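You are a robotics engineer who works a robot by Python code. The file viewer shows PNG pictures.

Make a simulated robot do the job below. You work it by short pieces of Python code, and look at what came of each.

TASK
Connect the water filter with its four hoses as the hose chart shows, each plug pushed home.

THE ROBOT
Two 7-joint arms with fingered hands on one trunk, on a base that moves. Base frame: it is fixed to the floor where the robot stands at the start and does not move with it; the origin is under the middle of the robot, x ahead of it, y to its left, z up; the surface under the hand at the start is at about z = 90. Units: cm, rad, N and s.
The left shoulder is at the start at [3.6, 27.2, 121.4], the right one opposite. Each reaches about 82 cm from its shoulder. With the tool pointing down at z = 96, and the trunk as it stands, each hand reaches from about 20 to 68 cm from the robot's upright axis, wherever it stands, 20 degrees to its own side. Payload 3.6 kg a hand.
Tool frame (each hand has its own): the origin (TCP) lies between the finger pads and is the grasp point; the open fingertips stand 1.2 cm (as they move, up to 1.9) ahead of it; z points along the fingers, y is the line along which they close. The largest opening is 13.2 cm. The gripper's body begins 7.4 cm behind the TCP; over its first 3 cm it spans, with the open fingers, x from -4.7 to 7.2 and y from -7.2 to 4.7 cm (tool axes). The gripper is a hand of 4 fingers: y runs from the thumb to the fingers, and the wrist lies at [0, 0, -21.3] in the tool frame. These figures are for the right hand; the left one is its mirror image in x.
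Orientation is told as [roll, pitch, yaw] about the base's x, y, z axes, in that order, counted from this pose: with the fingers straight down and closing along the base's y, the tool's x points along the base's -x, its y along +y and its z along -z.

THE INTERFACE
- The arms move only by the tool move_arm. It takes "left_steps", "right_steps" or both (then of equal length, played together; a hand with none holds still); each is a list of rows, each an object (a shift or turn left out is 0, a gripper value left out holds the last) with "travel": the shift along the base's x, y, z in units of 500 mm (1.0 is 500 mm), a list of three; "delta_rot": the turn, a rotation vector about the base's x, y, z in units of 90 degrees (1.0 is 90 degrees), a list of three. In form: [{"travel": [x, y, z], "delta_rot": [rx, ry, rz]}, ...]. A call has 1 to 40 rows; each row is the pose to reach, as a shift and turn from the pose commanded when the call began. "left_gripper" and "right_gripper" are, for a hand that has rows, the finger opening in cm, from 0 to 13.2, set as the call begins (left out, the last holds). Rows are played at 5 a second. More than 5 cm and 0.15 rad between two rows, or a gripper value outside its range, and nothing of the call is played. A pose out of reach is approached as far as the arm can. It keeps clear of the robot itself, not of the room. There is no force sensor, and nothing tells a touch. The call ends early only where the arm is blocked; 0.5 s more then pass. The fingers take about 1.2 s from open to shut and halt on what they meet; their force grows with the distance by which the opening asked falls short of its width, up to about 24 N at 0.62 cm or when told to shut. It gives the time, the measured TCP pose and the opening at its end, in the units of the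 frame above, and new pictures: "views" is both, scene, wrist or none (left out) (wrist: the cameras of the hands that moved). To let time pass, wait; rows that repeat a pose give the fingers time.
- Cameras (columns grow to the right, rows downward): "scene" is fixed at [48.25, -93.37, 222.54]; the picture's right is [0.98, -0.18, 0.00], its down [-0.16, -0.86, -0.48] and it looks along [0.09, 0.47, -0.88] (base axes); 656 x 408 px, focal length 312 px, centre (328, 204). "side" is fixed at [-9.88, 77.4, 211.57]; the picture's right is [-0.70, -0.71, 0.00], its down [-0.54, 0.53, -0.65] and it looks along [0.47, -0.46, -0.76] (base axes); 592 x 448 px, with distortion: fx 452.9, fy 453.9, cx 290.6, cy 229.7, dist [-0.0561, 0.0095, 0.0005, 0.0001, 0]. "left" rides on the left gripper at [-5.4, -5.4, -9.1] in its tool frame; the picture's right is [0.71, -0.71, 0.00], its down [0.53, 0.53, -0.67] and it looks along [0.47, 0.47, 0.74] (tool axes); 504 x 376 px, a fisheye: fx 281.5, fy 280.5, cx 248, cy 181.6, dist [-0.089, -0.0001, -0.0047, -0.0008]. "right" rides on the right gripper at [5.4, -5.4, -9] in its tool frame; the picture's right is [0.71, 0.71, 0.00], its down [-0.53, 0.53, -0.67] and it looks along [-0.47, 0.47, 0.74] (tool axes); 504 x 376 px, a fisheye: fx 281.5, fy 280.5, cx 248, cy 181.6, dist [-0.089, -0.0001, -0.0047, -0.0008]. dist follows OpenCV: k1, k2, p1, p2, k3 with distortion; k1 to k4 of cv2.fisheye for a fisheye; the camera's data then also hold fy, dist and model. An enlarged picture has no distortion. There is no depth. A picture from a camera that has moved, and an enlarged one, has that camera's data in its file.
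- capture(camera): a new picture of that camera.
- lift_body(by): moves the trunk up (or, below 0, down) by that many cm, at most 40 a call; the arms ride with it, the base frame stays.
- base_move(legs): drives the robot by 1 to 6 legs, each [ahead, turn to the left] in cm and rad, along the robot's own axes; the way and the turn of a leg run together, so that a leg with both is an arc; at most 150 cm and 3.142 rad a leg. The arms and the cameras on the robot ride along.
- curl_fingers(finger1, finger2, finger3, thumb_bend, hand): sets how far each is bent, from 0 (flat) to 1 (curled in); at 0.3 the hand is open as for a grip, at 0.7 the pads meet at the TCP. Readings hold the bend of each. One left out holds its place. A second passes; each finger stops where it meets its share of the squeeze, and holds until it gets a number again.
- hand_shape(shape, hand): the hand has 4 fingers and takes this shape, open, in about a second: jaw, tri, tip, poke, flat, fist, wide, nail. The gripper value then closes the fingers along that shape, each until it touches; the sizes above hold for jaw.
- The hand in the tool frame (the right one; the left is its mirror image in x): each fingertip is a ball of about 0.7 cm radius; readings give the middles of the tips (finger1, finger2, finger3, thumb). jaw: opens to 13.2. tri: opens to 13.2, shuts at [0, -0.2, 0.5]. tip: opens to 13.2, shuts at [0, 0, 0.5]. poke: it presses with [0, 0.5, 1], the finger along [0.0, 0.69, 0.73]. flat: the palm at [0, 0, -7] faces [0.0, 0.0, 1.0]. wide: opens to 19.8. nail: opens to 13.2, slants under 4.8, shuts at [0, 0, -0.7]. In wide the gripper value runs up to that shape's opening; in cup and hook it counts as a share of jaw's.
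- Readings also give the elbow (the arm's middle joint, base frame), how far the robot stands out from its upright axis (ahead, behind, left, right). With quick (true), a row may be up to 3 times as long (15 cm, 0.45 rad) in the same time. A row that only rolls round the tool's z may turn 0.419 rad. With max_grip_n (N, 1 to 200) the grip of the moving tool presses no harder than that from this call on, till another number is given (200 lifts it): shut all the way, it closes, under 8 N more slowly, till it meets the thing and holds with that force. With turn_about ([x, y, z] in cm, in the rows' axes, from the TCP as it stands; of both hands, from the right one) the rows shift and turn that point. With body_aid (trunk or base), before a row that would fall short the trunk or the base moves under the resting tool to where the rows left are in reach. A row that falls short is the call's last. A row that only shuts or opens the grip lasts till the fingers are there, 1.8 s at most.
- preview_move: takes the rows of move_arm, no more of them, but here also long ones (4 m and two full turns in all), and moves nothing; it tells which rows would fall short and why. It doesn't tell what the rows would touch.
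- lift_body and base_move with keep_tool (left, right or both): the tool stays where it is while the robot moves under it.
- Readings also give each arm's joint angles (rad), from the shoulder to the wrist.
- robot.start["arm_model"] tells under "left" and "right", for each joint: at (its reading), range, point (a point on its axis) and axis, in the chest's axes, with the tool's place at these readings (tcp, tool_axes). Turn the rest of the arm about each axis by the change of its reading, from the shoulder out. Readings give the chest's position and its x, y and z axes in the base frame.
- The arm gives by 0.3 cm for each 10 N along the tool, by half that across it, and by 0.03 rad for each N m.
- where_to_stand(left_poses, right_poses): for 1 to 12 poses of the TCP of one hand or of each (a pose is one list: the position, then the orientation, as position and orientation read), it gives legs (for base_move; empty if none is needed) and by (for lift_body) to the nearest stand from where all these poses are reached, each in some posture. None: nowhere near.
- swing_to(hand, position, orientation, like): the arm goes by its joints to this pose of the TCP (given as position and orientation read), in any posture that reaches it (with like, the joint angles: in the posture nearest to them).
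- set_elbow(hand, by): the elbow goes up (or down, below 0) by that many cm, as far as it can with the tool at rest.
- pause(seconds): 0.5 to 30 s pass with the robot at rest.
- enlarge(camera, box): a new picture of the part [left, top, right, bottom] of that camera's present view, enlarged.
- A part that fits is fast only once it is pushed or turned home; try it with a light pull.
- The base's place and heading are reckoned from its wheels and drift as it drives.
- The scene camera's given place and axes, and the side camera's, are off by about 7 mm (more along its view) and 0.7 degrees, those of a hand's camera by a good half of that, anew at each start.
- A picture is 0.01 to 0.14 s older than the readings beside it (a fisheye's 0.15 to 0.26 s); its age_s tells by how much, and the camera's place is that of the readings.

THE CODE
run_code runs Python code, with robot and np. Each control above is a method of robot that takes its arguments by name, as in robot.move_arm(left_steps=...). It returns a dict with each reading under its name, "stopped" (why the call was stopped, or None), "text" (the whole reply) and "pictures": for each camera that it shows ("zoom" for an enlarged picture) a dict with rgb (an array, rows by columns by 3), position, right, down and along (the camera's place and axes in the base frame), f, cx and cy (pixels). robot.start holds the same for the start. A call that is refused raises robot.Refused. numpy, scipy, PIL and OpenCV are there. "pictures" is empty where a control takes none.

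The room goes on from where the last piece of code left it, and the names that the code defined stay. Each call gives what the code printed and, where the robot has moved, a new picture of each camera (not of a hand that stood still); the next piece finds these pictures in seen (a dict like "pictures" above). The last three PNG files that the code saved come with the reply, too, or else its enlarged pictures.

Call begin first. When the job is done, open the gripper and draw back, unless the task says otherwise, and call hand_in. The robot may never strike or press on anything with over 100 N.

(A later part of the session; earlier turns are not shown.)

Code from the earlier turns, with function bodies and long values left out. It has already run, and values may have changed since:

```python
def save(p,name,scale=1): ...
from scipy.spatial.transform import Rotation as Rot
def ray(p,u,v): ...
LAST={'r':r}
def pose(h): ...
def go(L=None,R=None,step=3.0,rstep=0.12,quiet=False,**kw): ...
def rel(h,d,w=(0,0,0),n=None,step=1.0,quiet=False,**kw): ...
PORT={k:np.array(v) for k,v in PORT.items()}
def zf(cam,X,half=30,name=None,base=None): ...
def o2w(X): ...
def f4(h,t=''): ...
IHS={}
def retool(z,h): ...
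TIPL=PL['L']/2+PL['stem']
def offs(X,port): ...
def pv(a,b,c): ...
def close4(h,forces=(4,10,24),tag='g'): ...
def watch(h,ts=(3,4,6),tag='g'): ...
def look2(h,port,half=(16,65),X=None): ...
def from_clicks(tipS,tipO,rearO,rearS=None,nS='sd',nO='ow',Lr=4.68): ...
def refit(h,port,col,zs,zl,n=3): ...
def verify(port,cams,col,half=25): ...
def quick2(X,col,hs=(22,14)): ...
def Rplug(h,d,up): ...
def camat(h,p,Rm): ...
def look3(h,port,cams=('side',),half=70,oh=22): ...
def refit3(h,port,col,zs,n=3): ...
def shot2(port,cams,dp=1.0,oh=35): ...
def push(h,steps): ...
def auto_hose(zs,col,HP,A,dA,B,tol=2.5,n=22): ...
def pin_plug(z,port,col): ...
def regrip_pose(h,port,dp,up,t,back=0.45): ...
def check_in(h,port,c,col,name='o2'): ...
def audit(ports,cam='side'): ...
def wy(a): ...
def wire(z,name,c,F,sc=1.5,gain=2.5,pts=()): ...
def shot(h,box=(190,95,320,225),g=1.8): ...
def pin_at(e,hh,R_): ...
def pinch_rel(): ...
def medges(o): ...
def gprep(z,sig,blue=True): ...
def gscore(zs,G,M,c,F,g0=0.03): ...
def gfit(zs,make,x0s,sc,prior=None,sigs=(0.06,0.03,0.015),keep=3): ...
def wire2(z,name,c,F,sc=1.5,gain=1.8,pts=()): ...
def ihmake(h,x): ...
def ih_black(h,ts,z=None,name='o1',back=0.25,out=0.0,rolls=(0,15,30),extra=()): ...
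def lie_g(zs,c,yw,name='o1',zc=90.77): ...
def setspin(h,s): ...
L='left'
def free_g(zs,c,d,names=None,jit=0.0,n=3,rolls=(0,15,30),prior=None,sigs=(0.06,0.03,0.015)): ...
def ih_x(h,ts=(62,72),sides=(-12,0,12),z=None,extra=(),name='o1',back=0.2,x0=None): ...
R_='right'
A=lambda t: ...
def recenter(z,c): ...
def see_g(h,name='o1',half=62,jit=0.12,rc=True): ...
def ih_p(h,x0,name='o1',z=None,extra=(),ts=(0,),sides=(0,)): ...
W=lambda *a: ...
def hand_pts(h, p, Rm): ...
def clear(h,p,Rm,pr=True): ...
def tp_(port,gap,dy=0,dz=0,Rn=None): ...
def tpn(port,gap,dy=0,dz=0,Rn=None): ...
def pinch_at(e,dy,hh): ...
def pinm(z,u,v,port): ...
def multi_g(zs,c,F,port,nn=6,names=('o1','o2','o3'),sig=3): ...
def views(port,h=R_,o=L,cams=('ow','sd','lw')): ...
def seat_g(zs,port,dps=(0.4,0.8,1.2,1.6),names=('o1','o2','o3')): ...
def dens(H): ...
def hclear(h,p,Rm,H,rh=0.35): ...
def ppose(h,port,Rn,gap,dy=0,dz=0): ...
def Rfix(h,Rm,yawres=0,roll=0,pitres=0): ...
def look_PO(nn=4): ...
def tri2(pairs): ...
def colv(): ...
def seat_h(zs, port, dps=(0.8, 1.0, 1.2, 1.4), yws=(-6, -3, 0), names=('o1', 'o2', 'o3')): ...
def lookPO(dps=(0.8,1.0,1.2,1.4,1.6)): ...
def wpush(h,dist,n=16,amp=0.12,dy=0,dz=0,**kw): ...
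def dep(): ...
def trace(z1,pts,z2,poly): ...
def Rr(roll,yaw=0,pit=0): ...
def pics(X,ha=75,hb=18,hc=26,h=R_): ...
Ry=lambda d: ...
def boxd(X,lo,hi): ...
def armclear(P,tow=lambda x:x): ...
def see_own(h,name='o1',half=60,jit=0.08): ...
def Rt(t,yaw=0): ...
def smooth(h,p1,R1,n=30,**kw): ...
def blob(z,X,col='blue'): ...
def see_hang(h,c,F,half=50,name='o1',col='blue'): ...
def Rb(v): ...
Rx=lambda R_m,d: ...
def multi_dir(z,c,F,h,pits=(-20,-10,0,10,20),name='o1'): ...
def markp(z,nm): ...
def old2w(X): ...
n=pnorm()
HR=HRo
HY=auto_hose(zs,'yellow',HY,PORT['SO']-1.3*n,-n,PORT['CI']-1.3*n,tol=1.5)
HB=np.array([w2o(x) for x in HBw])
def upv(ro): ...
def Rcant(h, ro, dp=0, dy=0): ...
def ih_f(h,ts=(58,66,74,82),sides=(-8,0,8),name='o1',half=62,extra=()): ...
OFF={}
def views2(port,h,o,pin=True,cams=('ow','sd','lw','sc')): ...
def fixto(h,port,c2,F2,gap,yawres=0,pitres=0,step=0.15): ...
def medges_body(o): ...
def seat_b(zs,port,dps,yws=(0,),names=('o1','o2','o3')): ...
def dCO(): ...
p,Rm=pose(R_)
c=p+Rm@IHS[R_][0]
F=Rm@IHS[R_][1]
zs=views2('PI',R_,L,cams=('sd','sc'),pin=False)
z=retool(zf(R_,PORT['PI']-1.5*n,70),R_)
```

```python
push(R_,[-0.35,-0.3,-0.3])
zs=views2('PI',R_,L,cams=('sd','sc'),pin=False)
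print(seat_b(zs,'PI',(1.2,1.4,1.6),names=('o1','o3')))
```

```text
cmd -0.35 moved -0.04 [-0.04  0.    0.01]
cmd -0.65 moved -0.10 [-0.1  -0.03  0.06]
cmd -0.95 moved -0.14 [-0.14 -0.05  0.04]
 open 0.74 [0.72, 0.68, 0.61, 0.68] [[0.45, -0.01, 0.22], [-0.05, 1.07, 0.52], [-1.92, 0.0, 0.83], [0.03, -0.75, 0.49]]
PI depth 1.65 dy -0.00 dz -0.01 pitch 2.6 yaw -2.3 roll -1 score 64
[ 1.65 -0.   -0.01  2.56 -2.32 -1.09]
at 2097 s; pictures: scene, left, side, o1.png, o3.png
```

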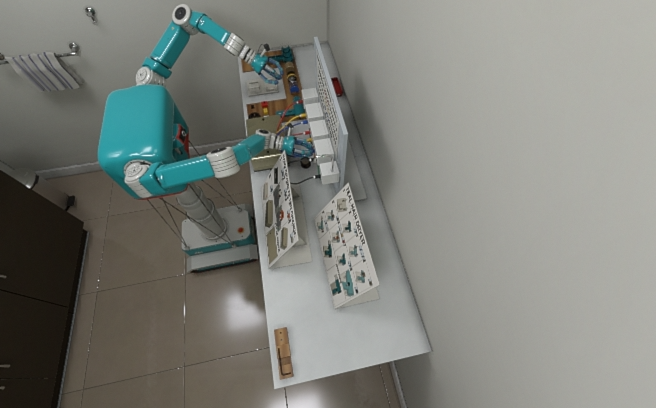

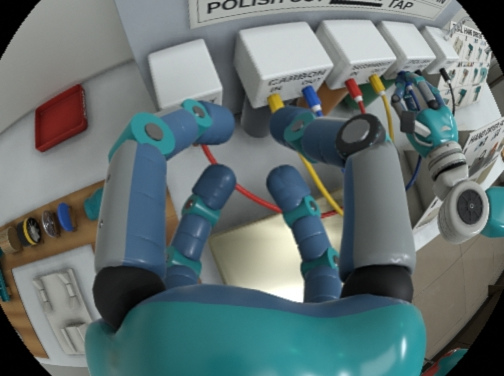

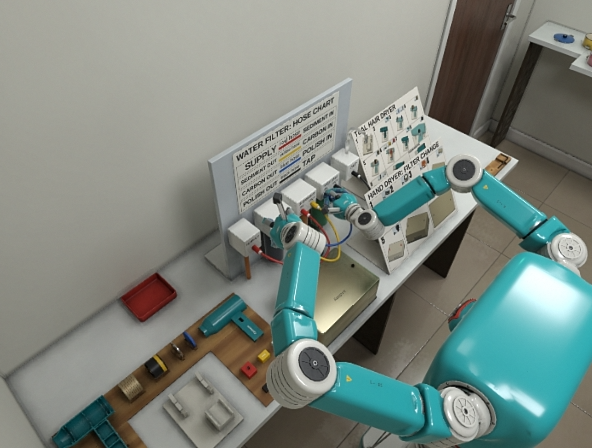

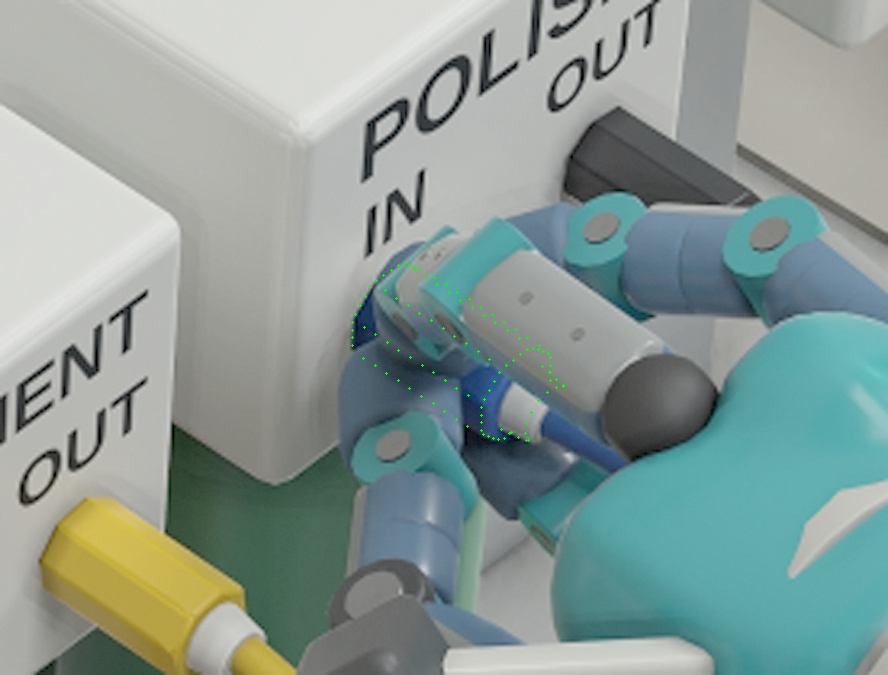

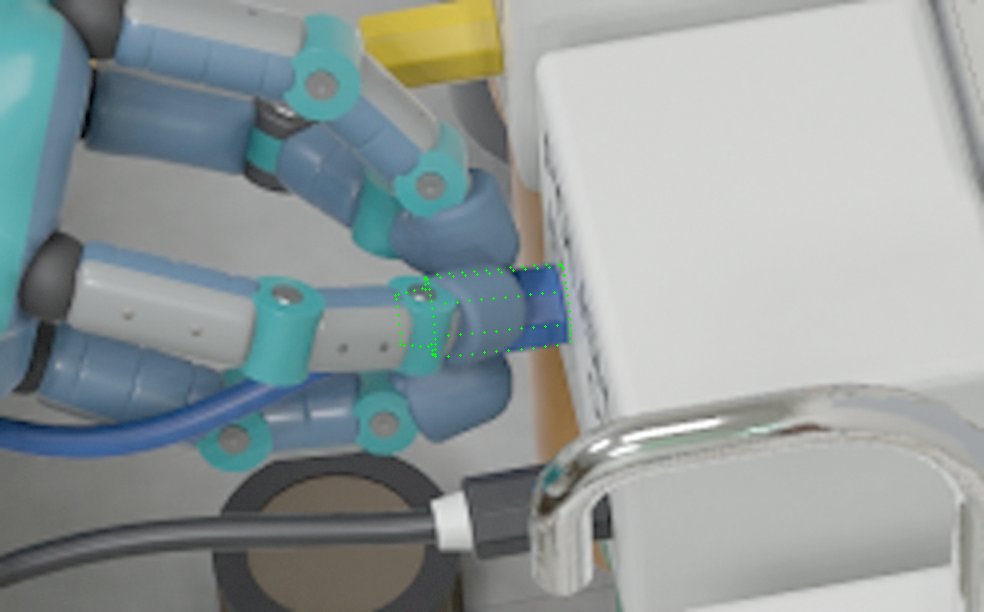

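```python
push(R_,[0.2])
p,Rm=pose(R_); print(Rm.round(2)); 
print('plug axis in tool at body centre', (Rm.T@(PORT['PI']-1.29*n-p)).round(2), 'rear', (Rm.T@(PORT['PI']-2.58*n-p)).round(2),'collar',(Rm.T@(PORT['PI']-3.3*n-p)).round(2))
print('HY',o2w(HY[0]).round(1), np.array([o2w(x) for x in HY]).round(1))
print('HB',np.array([o2w(x) for x in HB]).round(1))
def withopen(o,fn):
    old=LAST['r'][R_+'_fingertips']; r_=o/2+0.7
    LAST['r'][R_+'_fingertips']=[[r_,0,.5],[0,r_,.5],[-r_,0,.5],[0,-r_,.5]]
    try: return fn()
    finally: LAST['r'][R_+'_fingertips']=old
for o in (2.4,2.8,3.2):
    for dx in (0,-0.3,-0.6):
        q=p+Rm@np.array([dx,0,0])
        print(o,dx,withopen(o,lambda:({k:round(float(v),2) for k,v in clear(R_,q,Rm,False).items()},round(hclear(R_,q,Rm,HY),2))))
_=pics((48,0,109),110,22,30)
```

```text
cmd 0.20 moved 0.02 [0.02 0.   0.01]
 open 0.74 [0.72, 0.68, 0.61, 0.68] [[0.45, -0.01, 0.22], [0.0, 1.01, 0.57], [-1.92, 0.0, 0.83], [0.03, -0.75, 0.49]]
[[ 0.33 -0.12  0.94]
 [ 0.34 -0.91 -0.24]
 [ 0.88  0.4  -0.25]]
plug axis in tool at body centre [-0.65  0.01  1.19] rear [-1.08  0.2  -0.01] collar [-1.32  0.3  -0.68]
HY [ 57.2   2.2 109.9] [[ 57.2   2.2 109.9]
 [ 55.1   2.1 109.9]
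 [ 53.1   2.4 109.8]
 [ 51.1   2.9 109.8]
 [ 49.2   3.6 109.8]
 [ 47.3   4.5 110. ]
 [ 45.4   5.3 110.1]
 [ 43.5   6.2 110. ]
 [ 41.8   7.2 109.7]
 [ 40.3   8.4 109.1]
 [ 39.4  10.  108.1]
 [ 39.7  11.7 107.1]
 [ 41.1  13.1 106.4]
 [ 42.9  14.1 106.3]
 [ 44.7  14.8 106.8]
 [ 46.5  15.4 107.7]
 [ 48.   16.2 108.8]
 [ 49.7  16.9 109.7]
 [ 51.6  17.4 110.1]
 [ 53.7  17.8 110.2]
 [ 55.7  18.  109.9]]
HB [[ 58.   -9.  110. ]
 [ 55.6  -9.1 110. ]
 [ 52.4  -8.3 109.7]
 [ 49.8  -8.1 109.5]
 [ 47.7  -8.  109. ]
 [ 45.7  -8.  108.3]]
2.4 0 ({'sign': 2.43, 'heads': 0.26, 'panel': 7.46, 'spout': 9.0}, np.float64(0.45))
2.4 -0.3 ({'sign': 2.4, 'heads': 0.36, 'panel': 7.56, 'spout': 9.0}, np.float64(0.56))
2.4 -0.6 ({'sign': 2.38, 'heads': 0.46, 'panel': 7.66, 'spout': 9.0}, np.float64(0.66))
2.8 0 ({'sign': 2.43, 'heads': 0.19, 'panel': 7.39, 'spout': 9.0}, np.float64(0.37))
2.8 -0.3 ({'sign': 2.4, 'heads': 0.29, 'panel': 7.49, 'spout': 9.0}, np.float64(0.48))
2.8 -0.6 ({'sign': 2.38, 'heads': 0.39, 'panel': 7.59, 'spout': 9.0}, np.float64(0.6))
3.2 0 ({'sign': 2.43, 'heads': 0.13, 'panel': 7.33, 'spout': 9.0}, np.float64(0.28))
3.2 -0.3 ({'sign': 2.4, 'heads': 0.23, 'panel': 7.43, 'spout': 9.0}, np.float64(0.4))
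3.2 -0.6 ({'sign': 2.38, 'heads': 0.33, 'panel': 7.53, 'spout': 9.0}, np.float64(0.54))
at 2098 s; pictures: scene, side, o1.png, o2.png, o3.png
```

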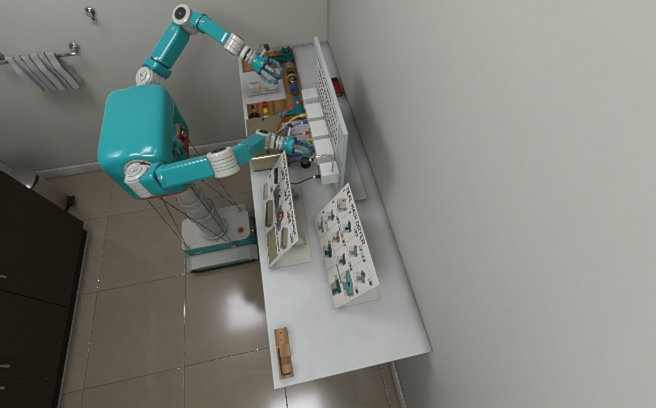

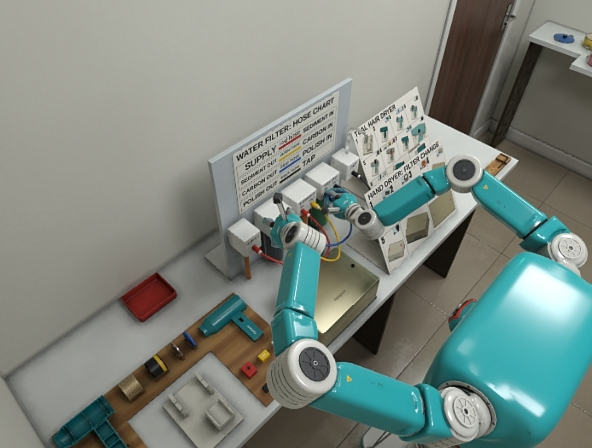

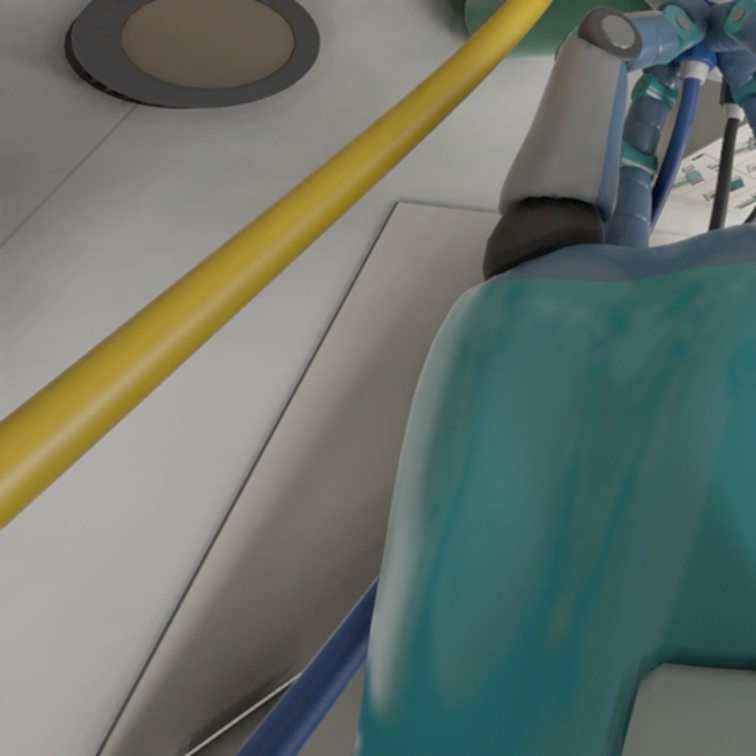

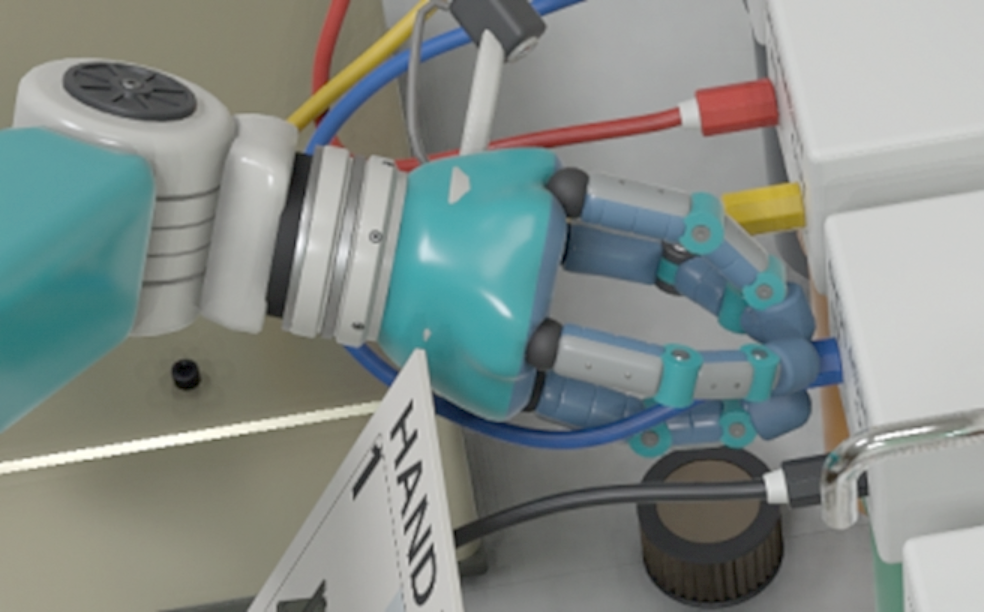

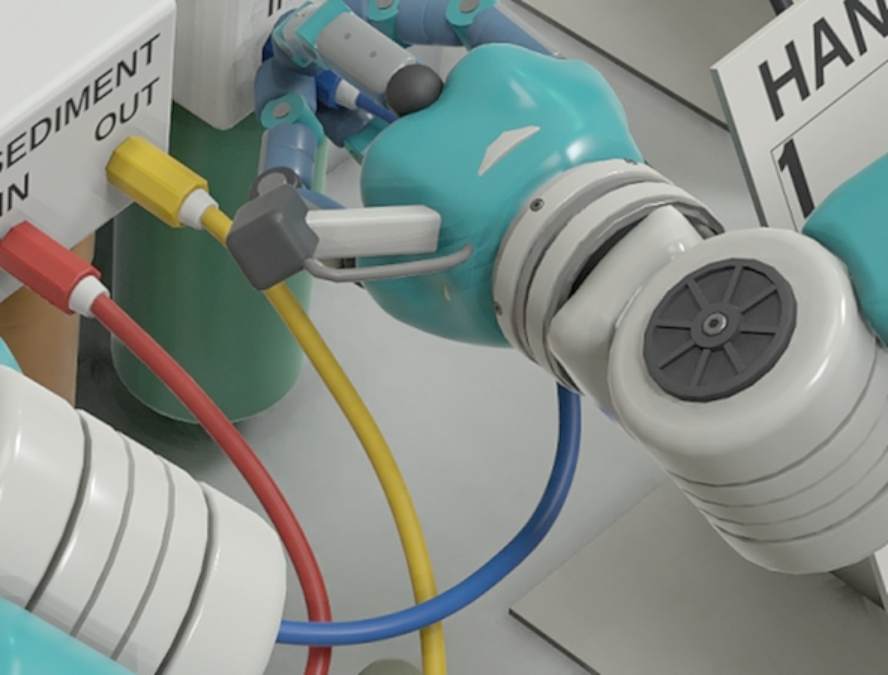

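```python
p,Rm=pose(R_)
rel(R_,(0,0,0),n=3,right_gripper=2.2,quiet=True); f4(R_)
rel(R_,Rm@np.array([-0.6,0.1,0])-0.4*n,n=4,right_gripper=3.0); f4(R_)
p,Rm=pose(R_)
print('plug axis in tool', [(Rm.T@(PORT['PI']-s*n-p)).round(2) for s in (1.29,2.58,3.3)])
clear(R_,p,Rm); print(hclear(R_,p,Rm,HY))
za,zb,zc=pics((52,-4.5,109.5),90,18,22)
```

```text
open 2.15 [0.64, 0.63, 0.62, 0.64] [[1.86, -0.04, 0.57], [0.01, 1.81, 0.49], [-2.0, 0.02, 0.65], [0.02, -1.67, 0.57]]
right [ 47.24  -2.29 110.31] [57.5, 61.7, -133.2] open 2.87 q [1.78, 0.53, -1.96, 1.47, -2.65, 1.28, 0.12] elb [14.0, -19.0, 131.0]
 open 2.87 [0.61, 0.61, 0.63, 0.62] [[2.09, 0.05, 0.46], [0.0, 2.24, 0.49], [-1.89, 0.01, 0.37], [-0.03, -2.08, 0.63]]
plug axis in tool [array([0.03, 0.  , 1.48]), array([-0.4 ,  0.18,  0.28]), array([-0.64,  0.29, -0.39])]
right [ 56.   -4.1 110.3] {'sign': np.float64(2.15), 'heads': np.float64(0.74), 'panel': np.float64(7.94), 'spout': 9}
0.6882026025192008
at 2101 s; pictures: scene, right, side, o1.png, o2.png, o3.png
```

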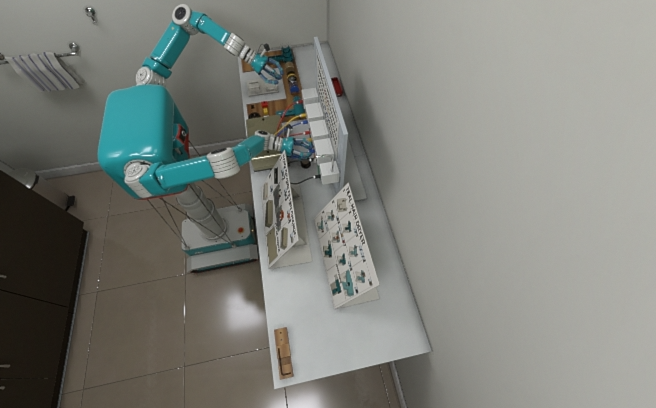

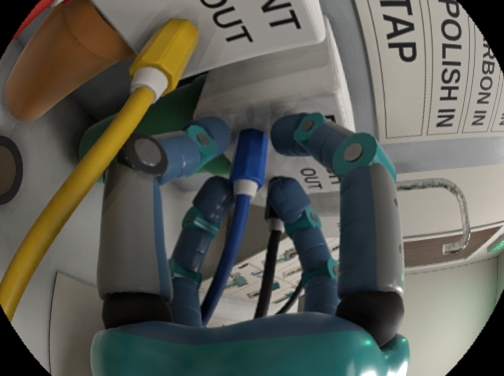

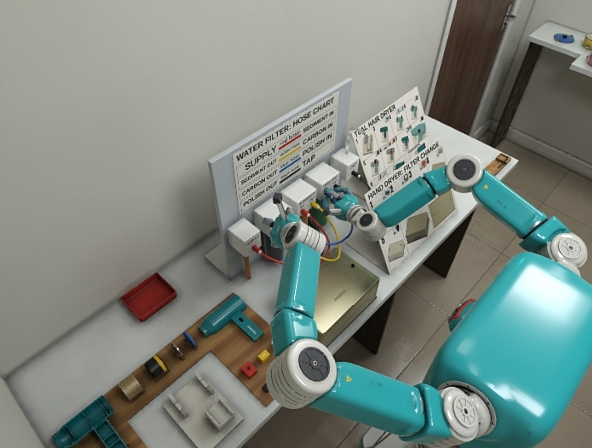

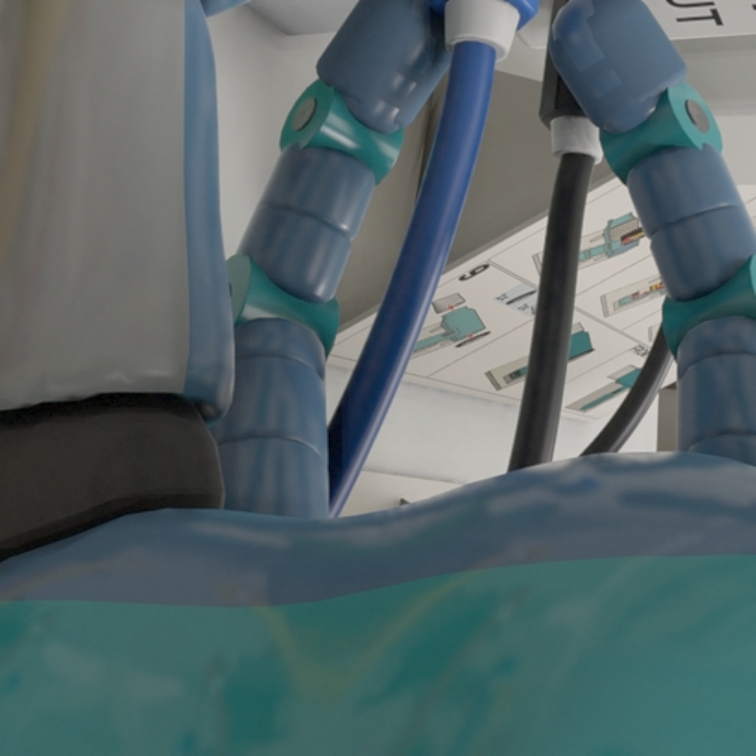

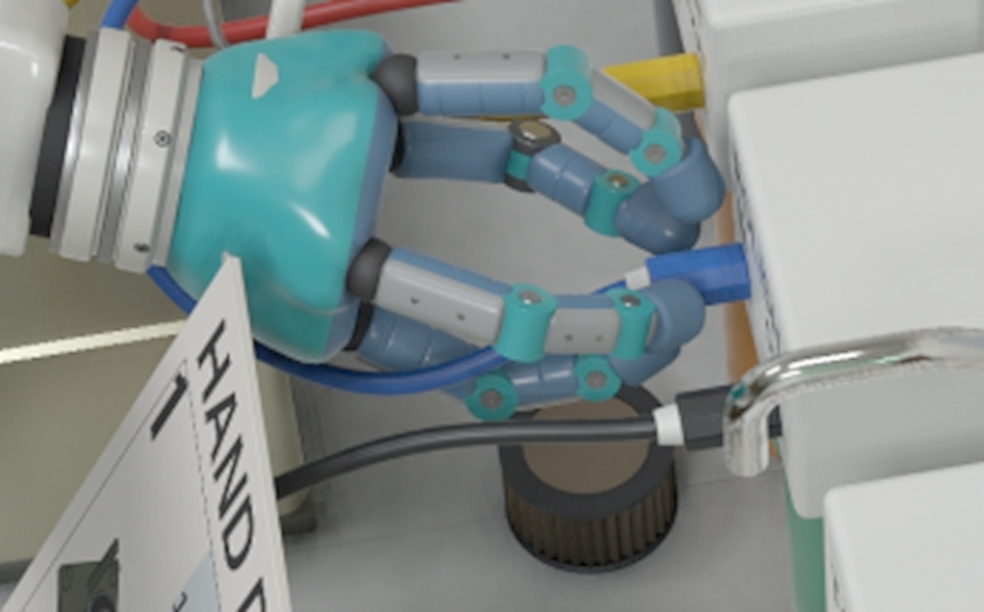

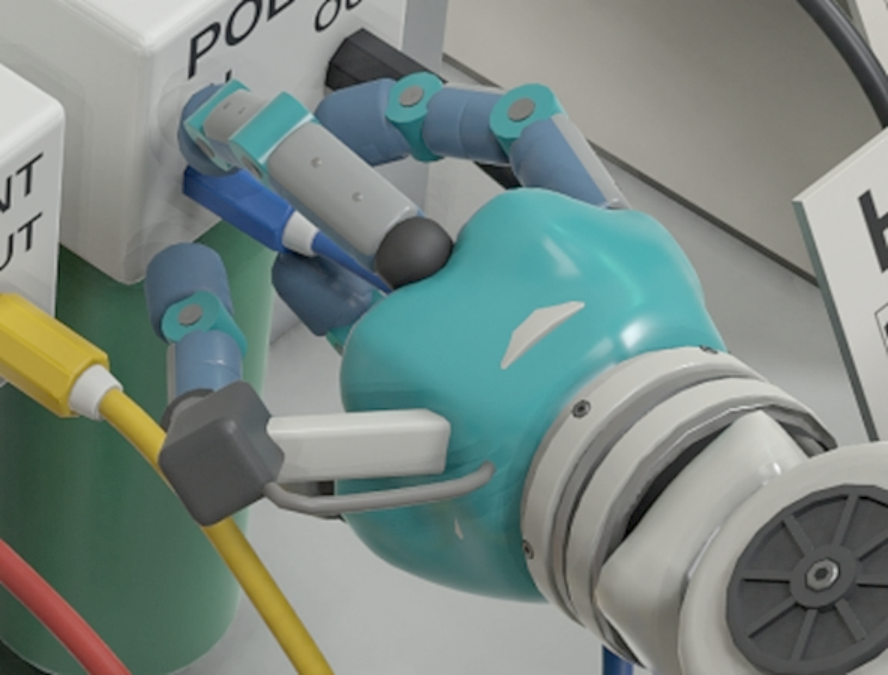

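```python
def tri_curve(z1,P1,z2,P2,s=1.5):
    P2=np.array(P2,float); t=np.r_[0,np.cumsum(np.linalg.norm(np.diff(P2,axis=0),axis=1))]; tt=np.linspace(0,t[-1],200)
    Q=np.c_[np.interp(tt,t,P2[:,0]),np.interp(tt,t,P2[:,1])]; out=[]
    for u,v in P1:
        o1,d1=ray(z1,u/s,v/s); best=None
        for a,b in Q:
            o2,d2=ray(z2,a/s,b/s); A=np.c_[d1,-d2]; x=np.linalg.lstsq(A,o2-o1,rcond=None)[0]; e=np.linalg.norm(o1+d1*x[0]-o2-d2*x[1])
            if best is None or e<best[0]: best=(e,o1+d1*x[0])
        out.append(best[1]); print(o2w(best[1]).round(2),'err %.2f'%best[0])
    return np.array(out)
za2=dict(za); za2['position']=np.array(za['position'])+OFF['lw']
HU=tri_curve(za2,[(472,55),(455,170),(420,270),(380,370),(340,470)],zb,[(650,275),(620,290),(560,325),(490,362),(440,379),(380,383),(320,372),(262,350),(160,270)])
p,Rm=pose(R_); print(((HU-p)@Rm).round(2))
print(o2w(PORT['PI']))
```

```text
[ 55.26  -4.33 109.79] err 0.01
[ 53.78  -4.88 109.52] err 0.01
[ 52.46  -5.15 109.09] err 0.00
[ 51.19  -5.31 108.67] err 0.03
[ 49.98  -5.29 108.38] err 0.02
[[-0.8   0.12 -0.51]
 [-1.7   0.69 -1.71]
 [-2.6   0.92 -2.77]
 [-3.44  1.04 -3.82]
 [-4.08  1.05 -4.88]]
[ 58.7   -4.36 109.96]
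at 2101 s; pictures: none, as the robot has not moved
```

```python
HBL=np.array([PORT['PI']-0.7*n,PORT['PI']-1.8*n]+list(HU)+[W(48,-5.0,107.9),W(46,-4.2,107.7),W(44.2,-2.8,107.9),W(43,-0.5,108.6),W(42.8,2,109.6),W(43.3,4.5,110.6),W(44.2,7,110.9),W(46,10,110.8),W(49,12.3,110.3),W(53,13.2,110),W(57.5,13.4,110)])
def obst():
    O=[]
    for H in (HY,HB,HBL,HR):
        D=dens(H); rr=np.full(len(D),0.35)
        for k in PORT: rr=np.where(np.linalg.norm(D-(PORT[k]-1.3*n),axis=1)<1.3,0.8,np.where((np.linalg.norm(D-(PORT[k]-2.9*n),axis=1)<0.4)&(rr<0.5),0.5,rr))
        O.append((D,rr))
    return O
OB=obst()
p0,Rm0=pose(R_); HPs=withopen(2.9,lambda:hand_pts(R_,np.zeros(3),np.eye(3))); HC=np.array([c for c,r in HPs]); HRr=np.array([r for c,r in HPs])
HRr2=HRr.copy()
o_=o2w(np.zeros(3))
def clr(p,Rm):
    C=p+HC@Rm.T; out=[(np.linalg.norm(C[:,None]-D[None],axis=2)-HRr[:,None]-rr[None]).min() for D,rr in OB]
    w=C+o_; a=np.array([31.3,90]); b=np.array([45.4,116.6]); q=w[:,[0,2]]; s=np.clip((q-a)@(b-a)/((b-a)@(b-a)),0,1); dxz=np.linalg.norm(q-a-s[:,None]*(b-a),axis=1)
    out.append((np.hypot(dxz,np.maximum(0,w[:,1]+6.55))-HRr-0.5).min())
    out.append((-(C-PORT['PI'])@n-HRr).min())
    return np.array(out)
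print(clr(p0,Rm0).round(2))
def wp2pose(x): return p0+pv(*x[:3]),Rot.from_rotvec(n*np.radians(x[3])).as_matrix()@Rm0
def path(X,m=5):
    X=np.vstack([np.zeros(4),X]); return [X[i]+(X[i+1]-X[i])*t for i in range(len(X)-1) for t in np.arange(1,m+1)/m]
def cost(X):
    c=np.array([clr(*wp2pose(x)) for x in path(X)]); return np.log(np.exp(-6*c).sum())/6+0.002*np.abs(np.diff(np.r_[0,X[:,3]])).sum(),c.min(0)
rng=np.random.default_rng(0); best=None
for rl in (0,15,-15):
    X=np.array([[-1.5,0.3,0.1,rl*.3],[-2.2,1.2,0.8,rl*.7],[-2.2,2.2,2.6,rl],[-2.2,3,7,rl]],float); cb,cm=cost(X); sg=0.4
    for it in range(500):
        Y=X+rng.normal(0,1,X.shape)*np.array([1,1,1,8])*sg*(rng.random(X.shape)<0.35); Y[-1,2]=7; Y[:,3]=np.clip(Y[:,3],-30,30)
        c,m=cost(Y)
        if c<cb: X,cb,cm=Y,c,m
        if it%100==99: sg*=0.7
    print(rl,round(cb,3),cm.round(2)); print(X.round(1))
    if best is None or cb<best[0]: best=(cb,X)
XB=best[1]
```

```text
[ 0.63  1.44 -0.18  4.49  1.63  0.64]
0 0.256 [ 0.28  1.49 -0.02  3.92  0.26  0.89]
[[-1.2  0.6  0.  12.6]
 [-4.3  2.1  1.5  6.7]
 [-3.1  2.8  3.7  6.9]
 [-3.7  2.8  7.   7.2]]
15 0.189 [0.41 1.14 0.01 3.58 0.52 0.87]
[[-1.1  0.6  0.1 19.6]
 [-1.7  2.7  2.6 13.8]
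 [-2.   3.5  3.  13.8]
 [-1.4  1.8  7.  13.8]]
-15 0.211 [ 0.4   1.2  -0.02  3.31  0.43  0.87]
[[-1.1  0.5  0.  16.2]
 [-3.4  3.2  2.7  5.6]
 [-1.2  2.3  4.2  4.9]
 [-1.   1.5  7.   4.1]]
at 2101 s; pictures: none, as the robot has not moved
```

```python
go(R=wp2pose(XB[0]),step=0.3,rstep=0.04)
go(R=wp2pose(0.5*(XB[0]+XB[1])),step=0.3,rstep=0.04)
za,zb,zc=pics((53,-4.0,110),90,18,22)
```

```text
right [ 46.1   -1.78 110.44] [12.8, 70.5, -174.7] open 2.87 q [1.73, 0.64, -1.83, 1.58, -2.68, 1.22, 0.34] elb [14.0, -22.0, 131.0]
right [ 45.77  -0.78 111.74] [21.5, 69.9, -166.6] open 2.94 q [1.78, 0.6, -1.85, 1.57, -2.63, 1.25, 0.3] elb [14.0, -21.0, 132.0]
at 2105 s; pictures: scene, right, side, o1.png, o2.png, o3.png
```

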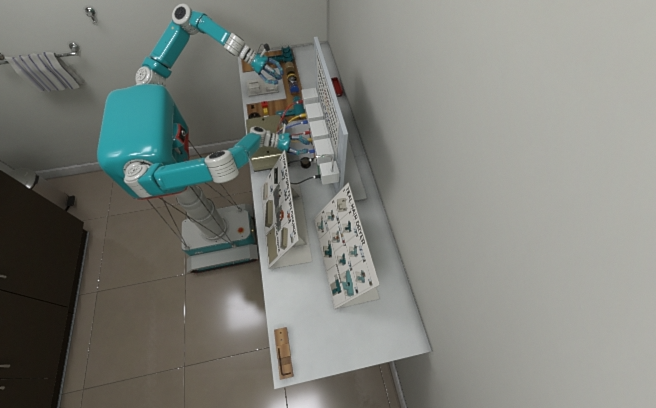

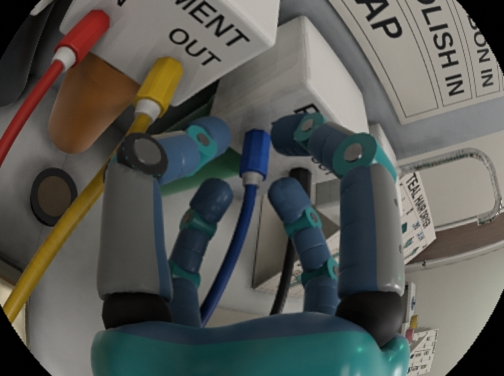

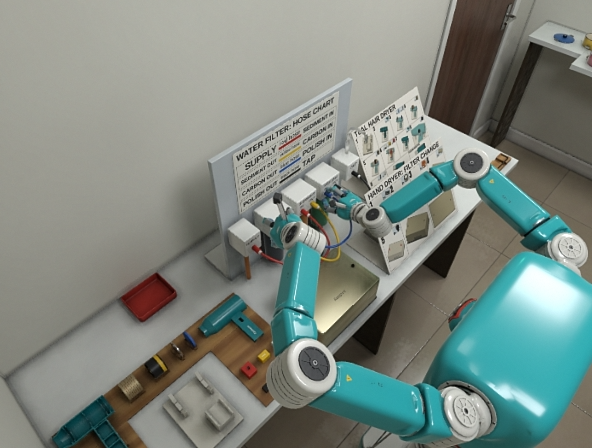

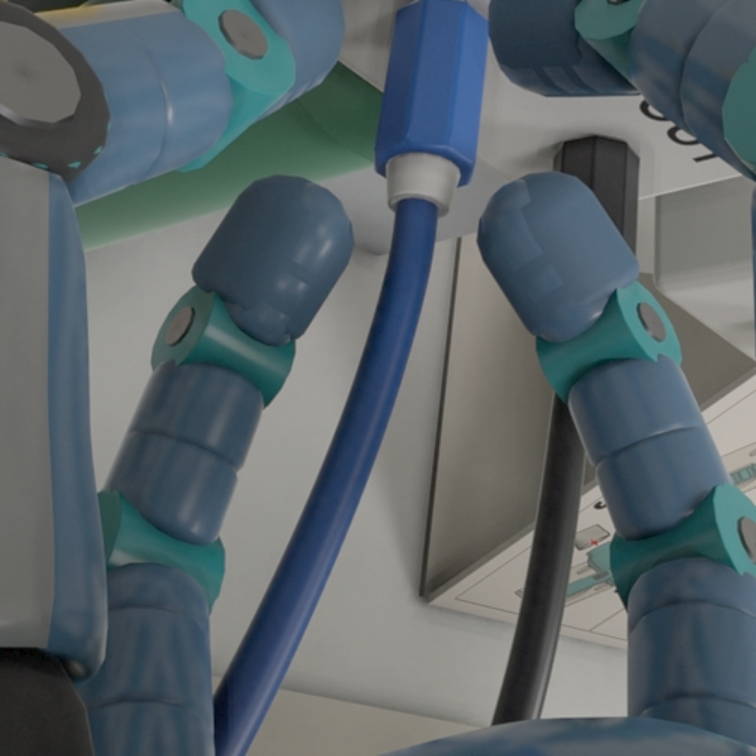

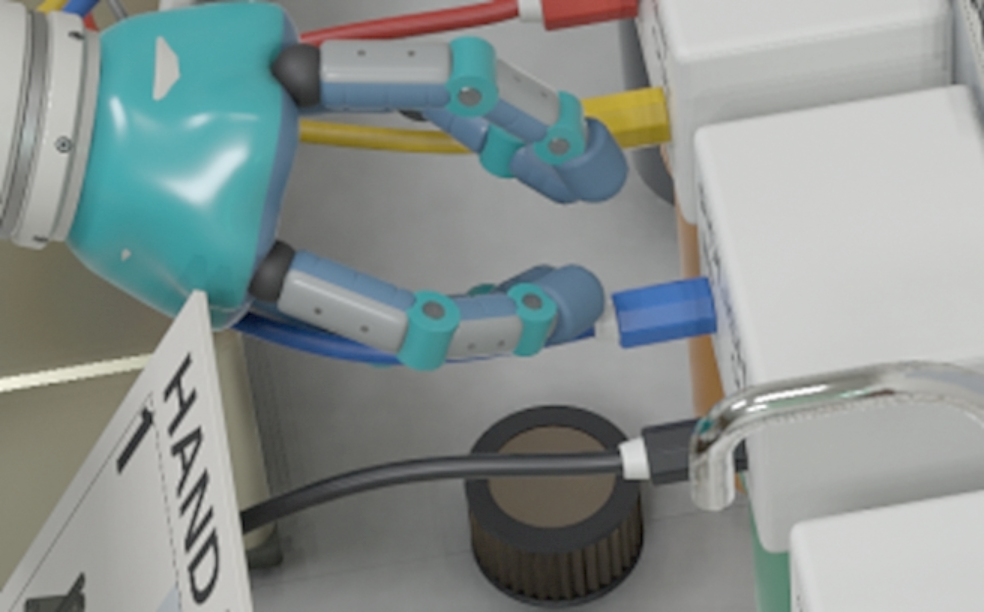

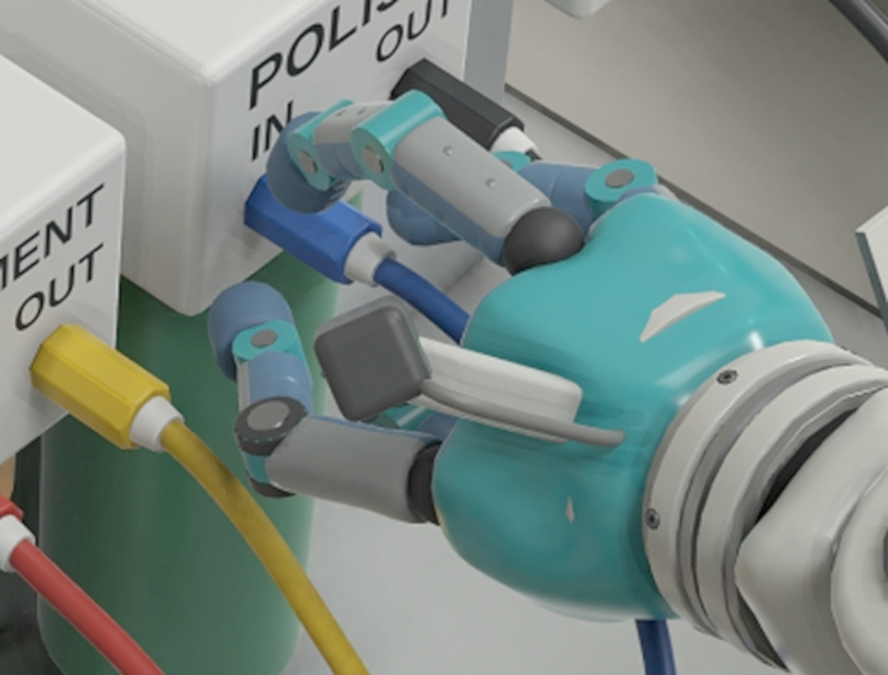

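```python
for x in XB[1:]:
    go(R=wp2pose(x),step=0.5,rstep=0.04)
za,zb,zc=pics((52,-3.0,110),90,20,24)
```

```text
right [ 45.36   0.37 112.91] [28.7, 69.3, -159.2] open 2.86 q [1.8, 0.58, -1.85, 1.56, -2.6, 1.27, 0.26] elb [14.0, -20.0, 132.0]
right [ 45.1    1.04 113.26] [28.7, 69.3, -159.7] open 2.86 q [1.81, 0.56, -1.84, 1.55, -2.59, 1.29, 0.25] elb [14.0, -19.0, 132.0]
right [ 45.97  -0.41 117.3 ] [30.4, 69.3, -158.1] open 2.86 q [1.87, 0.63, -1.82, 1.56, -2.54, 1.26, 0.17] elb [13.0, -21.0, 135.0]
at 2109 s; pictures: scene, right, side, o1.png, o2.png, o3.png
```

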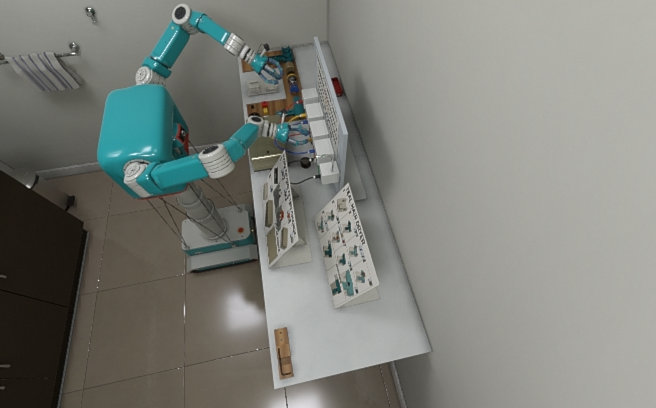

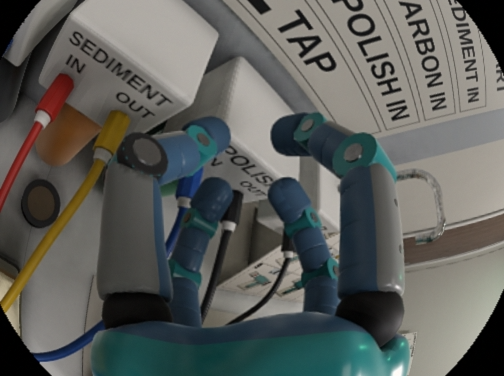

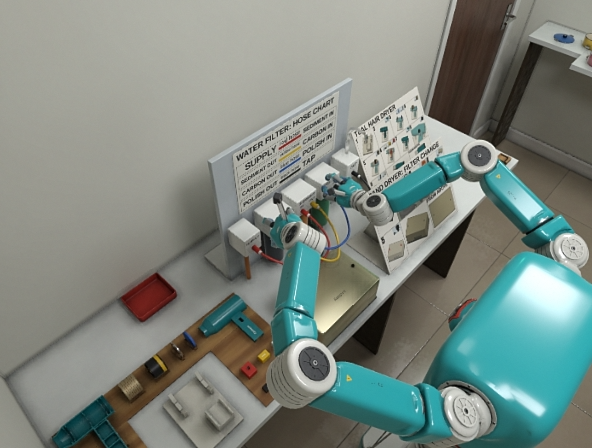

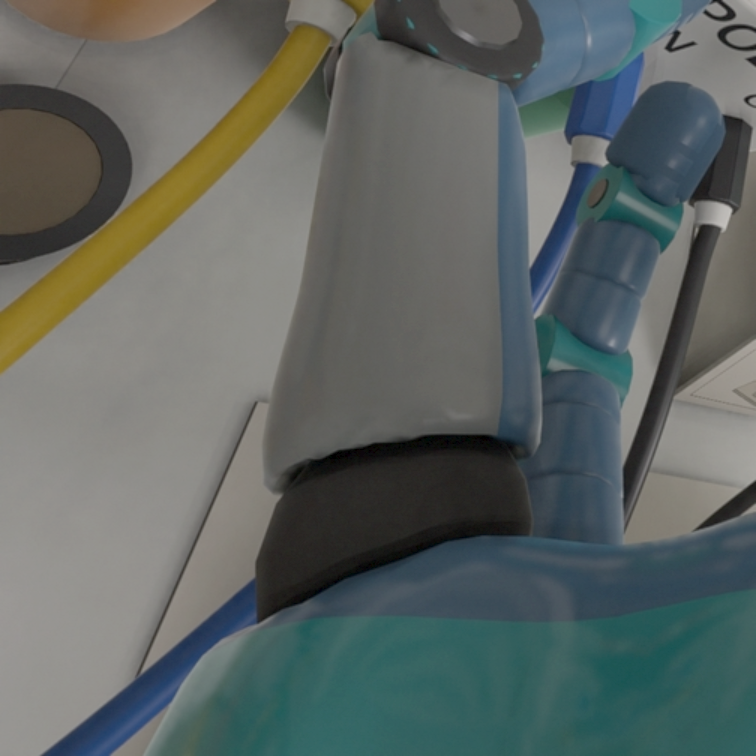

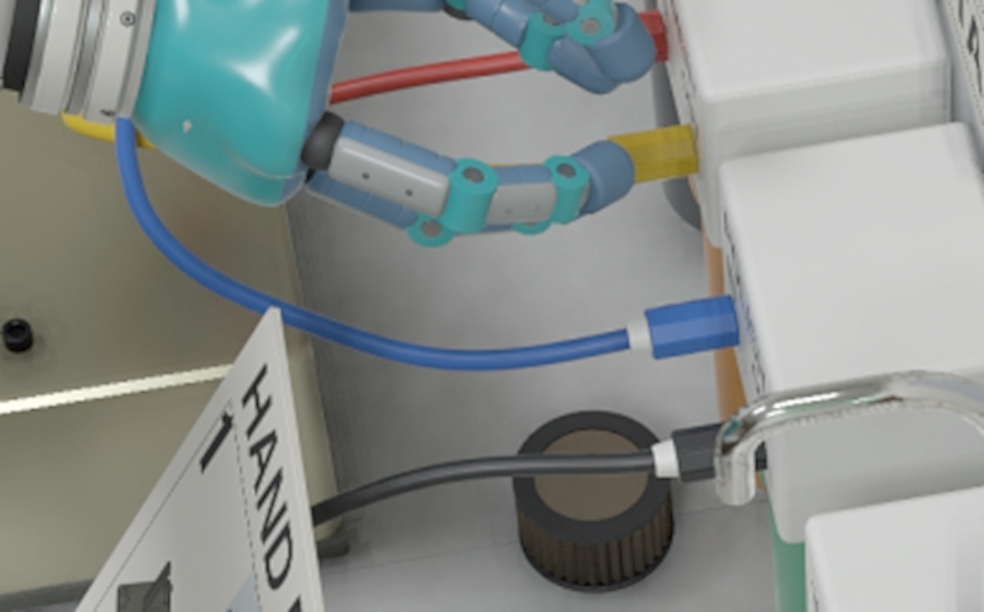

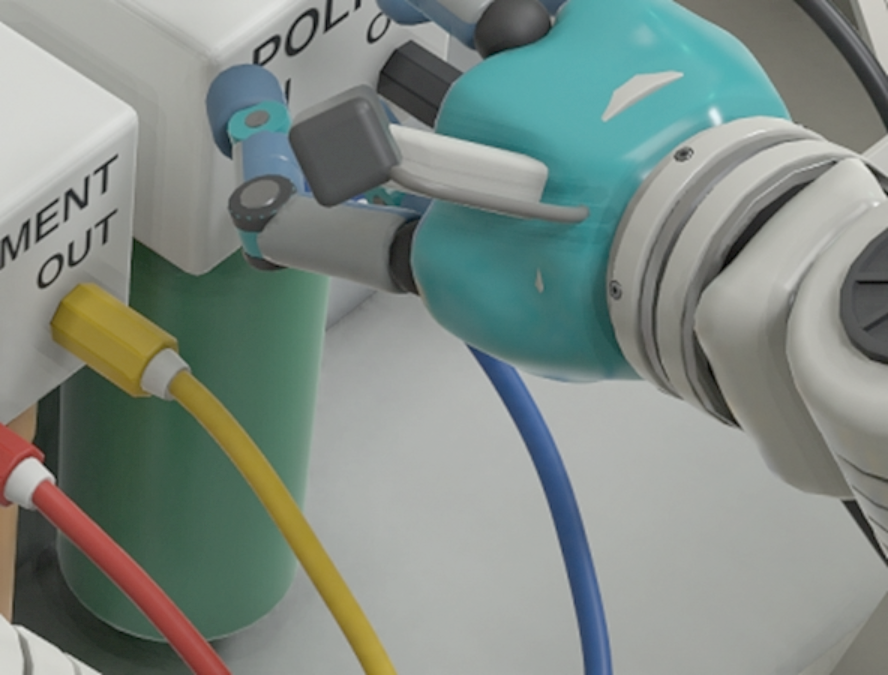

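```python
for h,ds in ((R_,[(-2,1,6),(-6,0,12),(-10,-12,15)]),(L,[(-4,4,0),(-10,16,0)])):
    r=robot.preview_move(**{h+'_steps':[{'travel':(np.array(d)/50).tolist()} for d in ds]}); print(r['text'])
print(np.round(LAST['r']['left_joints'],2) if 'left_joints' in LAST['r'] else [k for k in LAST['r']])
print(pose(L)[1].round(2), o2w(pose(L)[0]))
```

```text
every row is in reach
right fingertips at the last pose, as now bent (base frame): [[37.1, -12.2, 134.1], [36.2, -14.6, 132.6], [35.8, -12.8, 130.1], [36.7, -10.4, 131.8]]
left hand would fall short: row 2 (row 2: joint 7 at its end (1 is at the shoulder); short by 12.1 cm and 0.0 rad; another posture of the arm reaches the last pose; with body_aid the robot looks for a place from which the rows are in reach)
left fingertips at the last pose, as now bent (base frame): [[30.3, 45.2, 127.3], [28.6, 45.5, 125.1], [27.7, 42.9, 125.4], [29.4, 42.5, 127.6]]
['stopped', 'text', 'clock', 'left_position', 'left_orientation', 'left_opening', 'left_shape', 'left_bend', 'left_fingertips', 'left_joint angles', 'left_elbow', 'right_position', 'right_orientation', 'right_opening', 'right_shape', 'right_bend', 'right_fingertips', 'right_joint angles', 'right_elbow', "right joints allow a turn about the tool's z of", 'trunk travel left (down, up)', 'robot x, y, heading', 'stands out', 'chest position', 'chest axes', 'pictures']
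[[-0.65 -0.19  0.73]
 [-0.58  0.75 -0.33]
 [-0.49 -0.64 -0.59]] [ 47.42  26.26 126.5 ]
at 2109 s; pictures: scene, side
```

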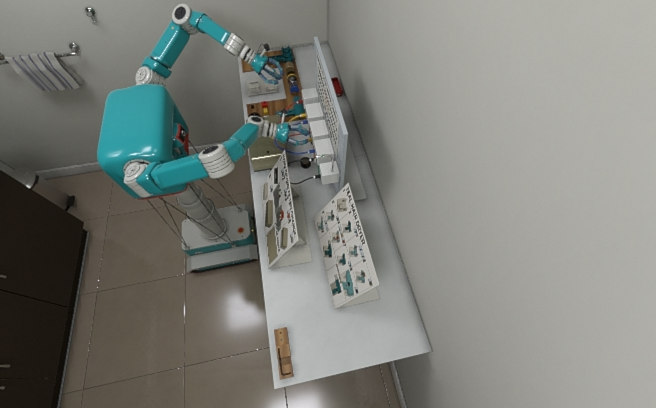

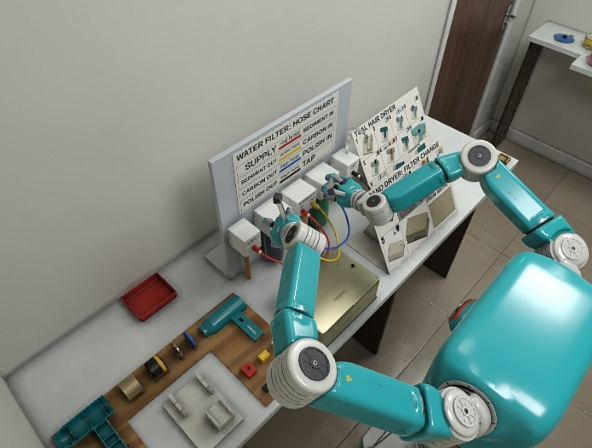

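```python
rel(R_,(-2,1,6),step=1.5); rel(R_,(-4,-1,6),step=2); rel(R_,(-4,-6,3),step=2)
zl=pose(L)[1][:,2]
for a in (0.8,-0.8):
  for d in ((-14,4,2),(-12,14,0)):
    r=robot.preview_move(left_steps=[{'travel':(np.array(d)*t/50).tolist(),'delta_rot':(zl*a*t/(np.pi/2)).tolist()} for t in (0.25,.5,.75,1)]); print(a,d,r['text'][:200])
print(LAST['r']['left_joint angles'],LAST['r']['left_elbow'])
```

```text
right [ 43.9    0.57 123.31] [30.6, 69.3, -158.1] open 2.86 q [1.97, 0.67, -1.76, 1.62, -2.43, 1.31, 0.09] elb [12.0, -21.0, 138.0]
right [ 39.78  -0.44 129.5 ] [30.5, 69.3, -158.3] open 2.86 q [2.09, 0.78, -1.71, 1.77, -2.32, 1.39, 0.04] elb [9.0, -23.0, 142.0]
right [ 35.86  -6.4  132.25] [30.4, 69.4, -158.0] open 2.86 q [2.16, 1.02, -1.72, 1.99, -2.27, 1.39, 0.01] elb [5.0, -29.0, 144.0]
0.8 (-14, 4, 2) left hand would fall short: row 1, 2, 3, 4 (row 1: joint 7 at its end (1 is at the shoulder); short by 2.6 cm and 0.157 rad; another posture of the arm reaches the last pose; with body_aid the robot l
0.8 (-12, 14, 0) left hand would fall short: row 1, 2, 3, 4 (row 1: joint 7 at its end (1 is at the shoulder); short by 4.2 cm and 0.192 rad; another posture of the arm reaches the last pose; with body_aid the robot l
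-0.8 (-14, 4, 2) every row is in reach
left fingertips at the last pose, as now bent (base frame): [[25.6, 33.9, 128.1], [23.8, 32.2, 126.8], [24.3, 30.1, 128.6], [26.2, 31.8, 129.9]]
-0.8 (-12, 14, 0) every row is in reach
left fingertips at the last pose, as now bent (base frame): [[27.6, 43.9, 126.1], [25.8, 42.2, 124.8], [26.3, 40.1, 126.6], [28.2, 41.8, 127.9]]
[1.981, 1.124, -1.641, 1.728, 1.454, -0.728, -3.014] [3.06, 55.92, 140.08]
at 2113 s; pictures: scene, right, side
```

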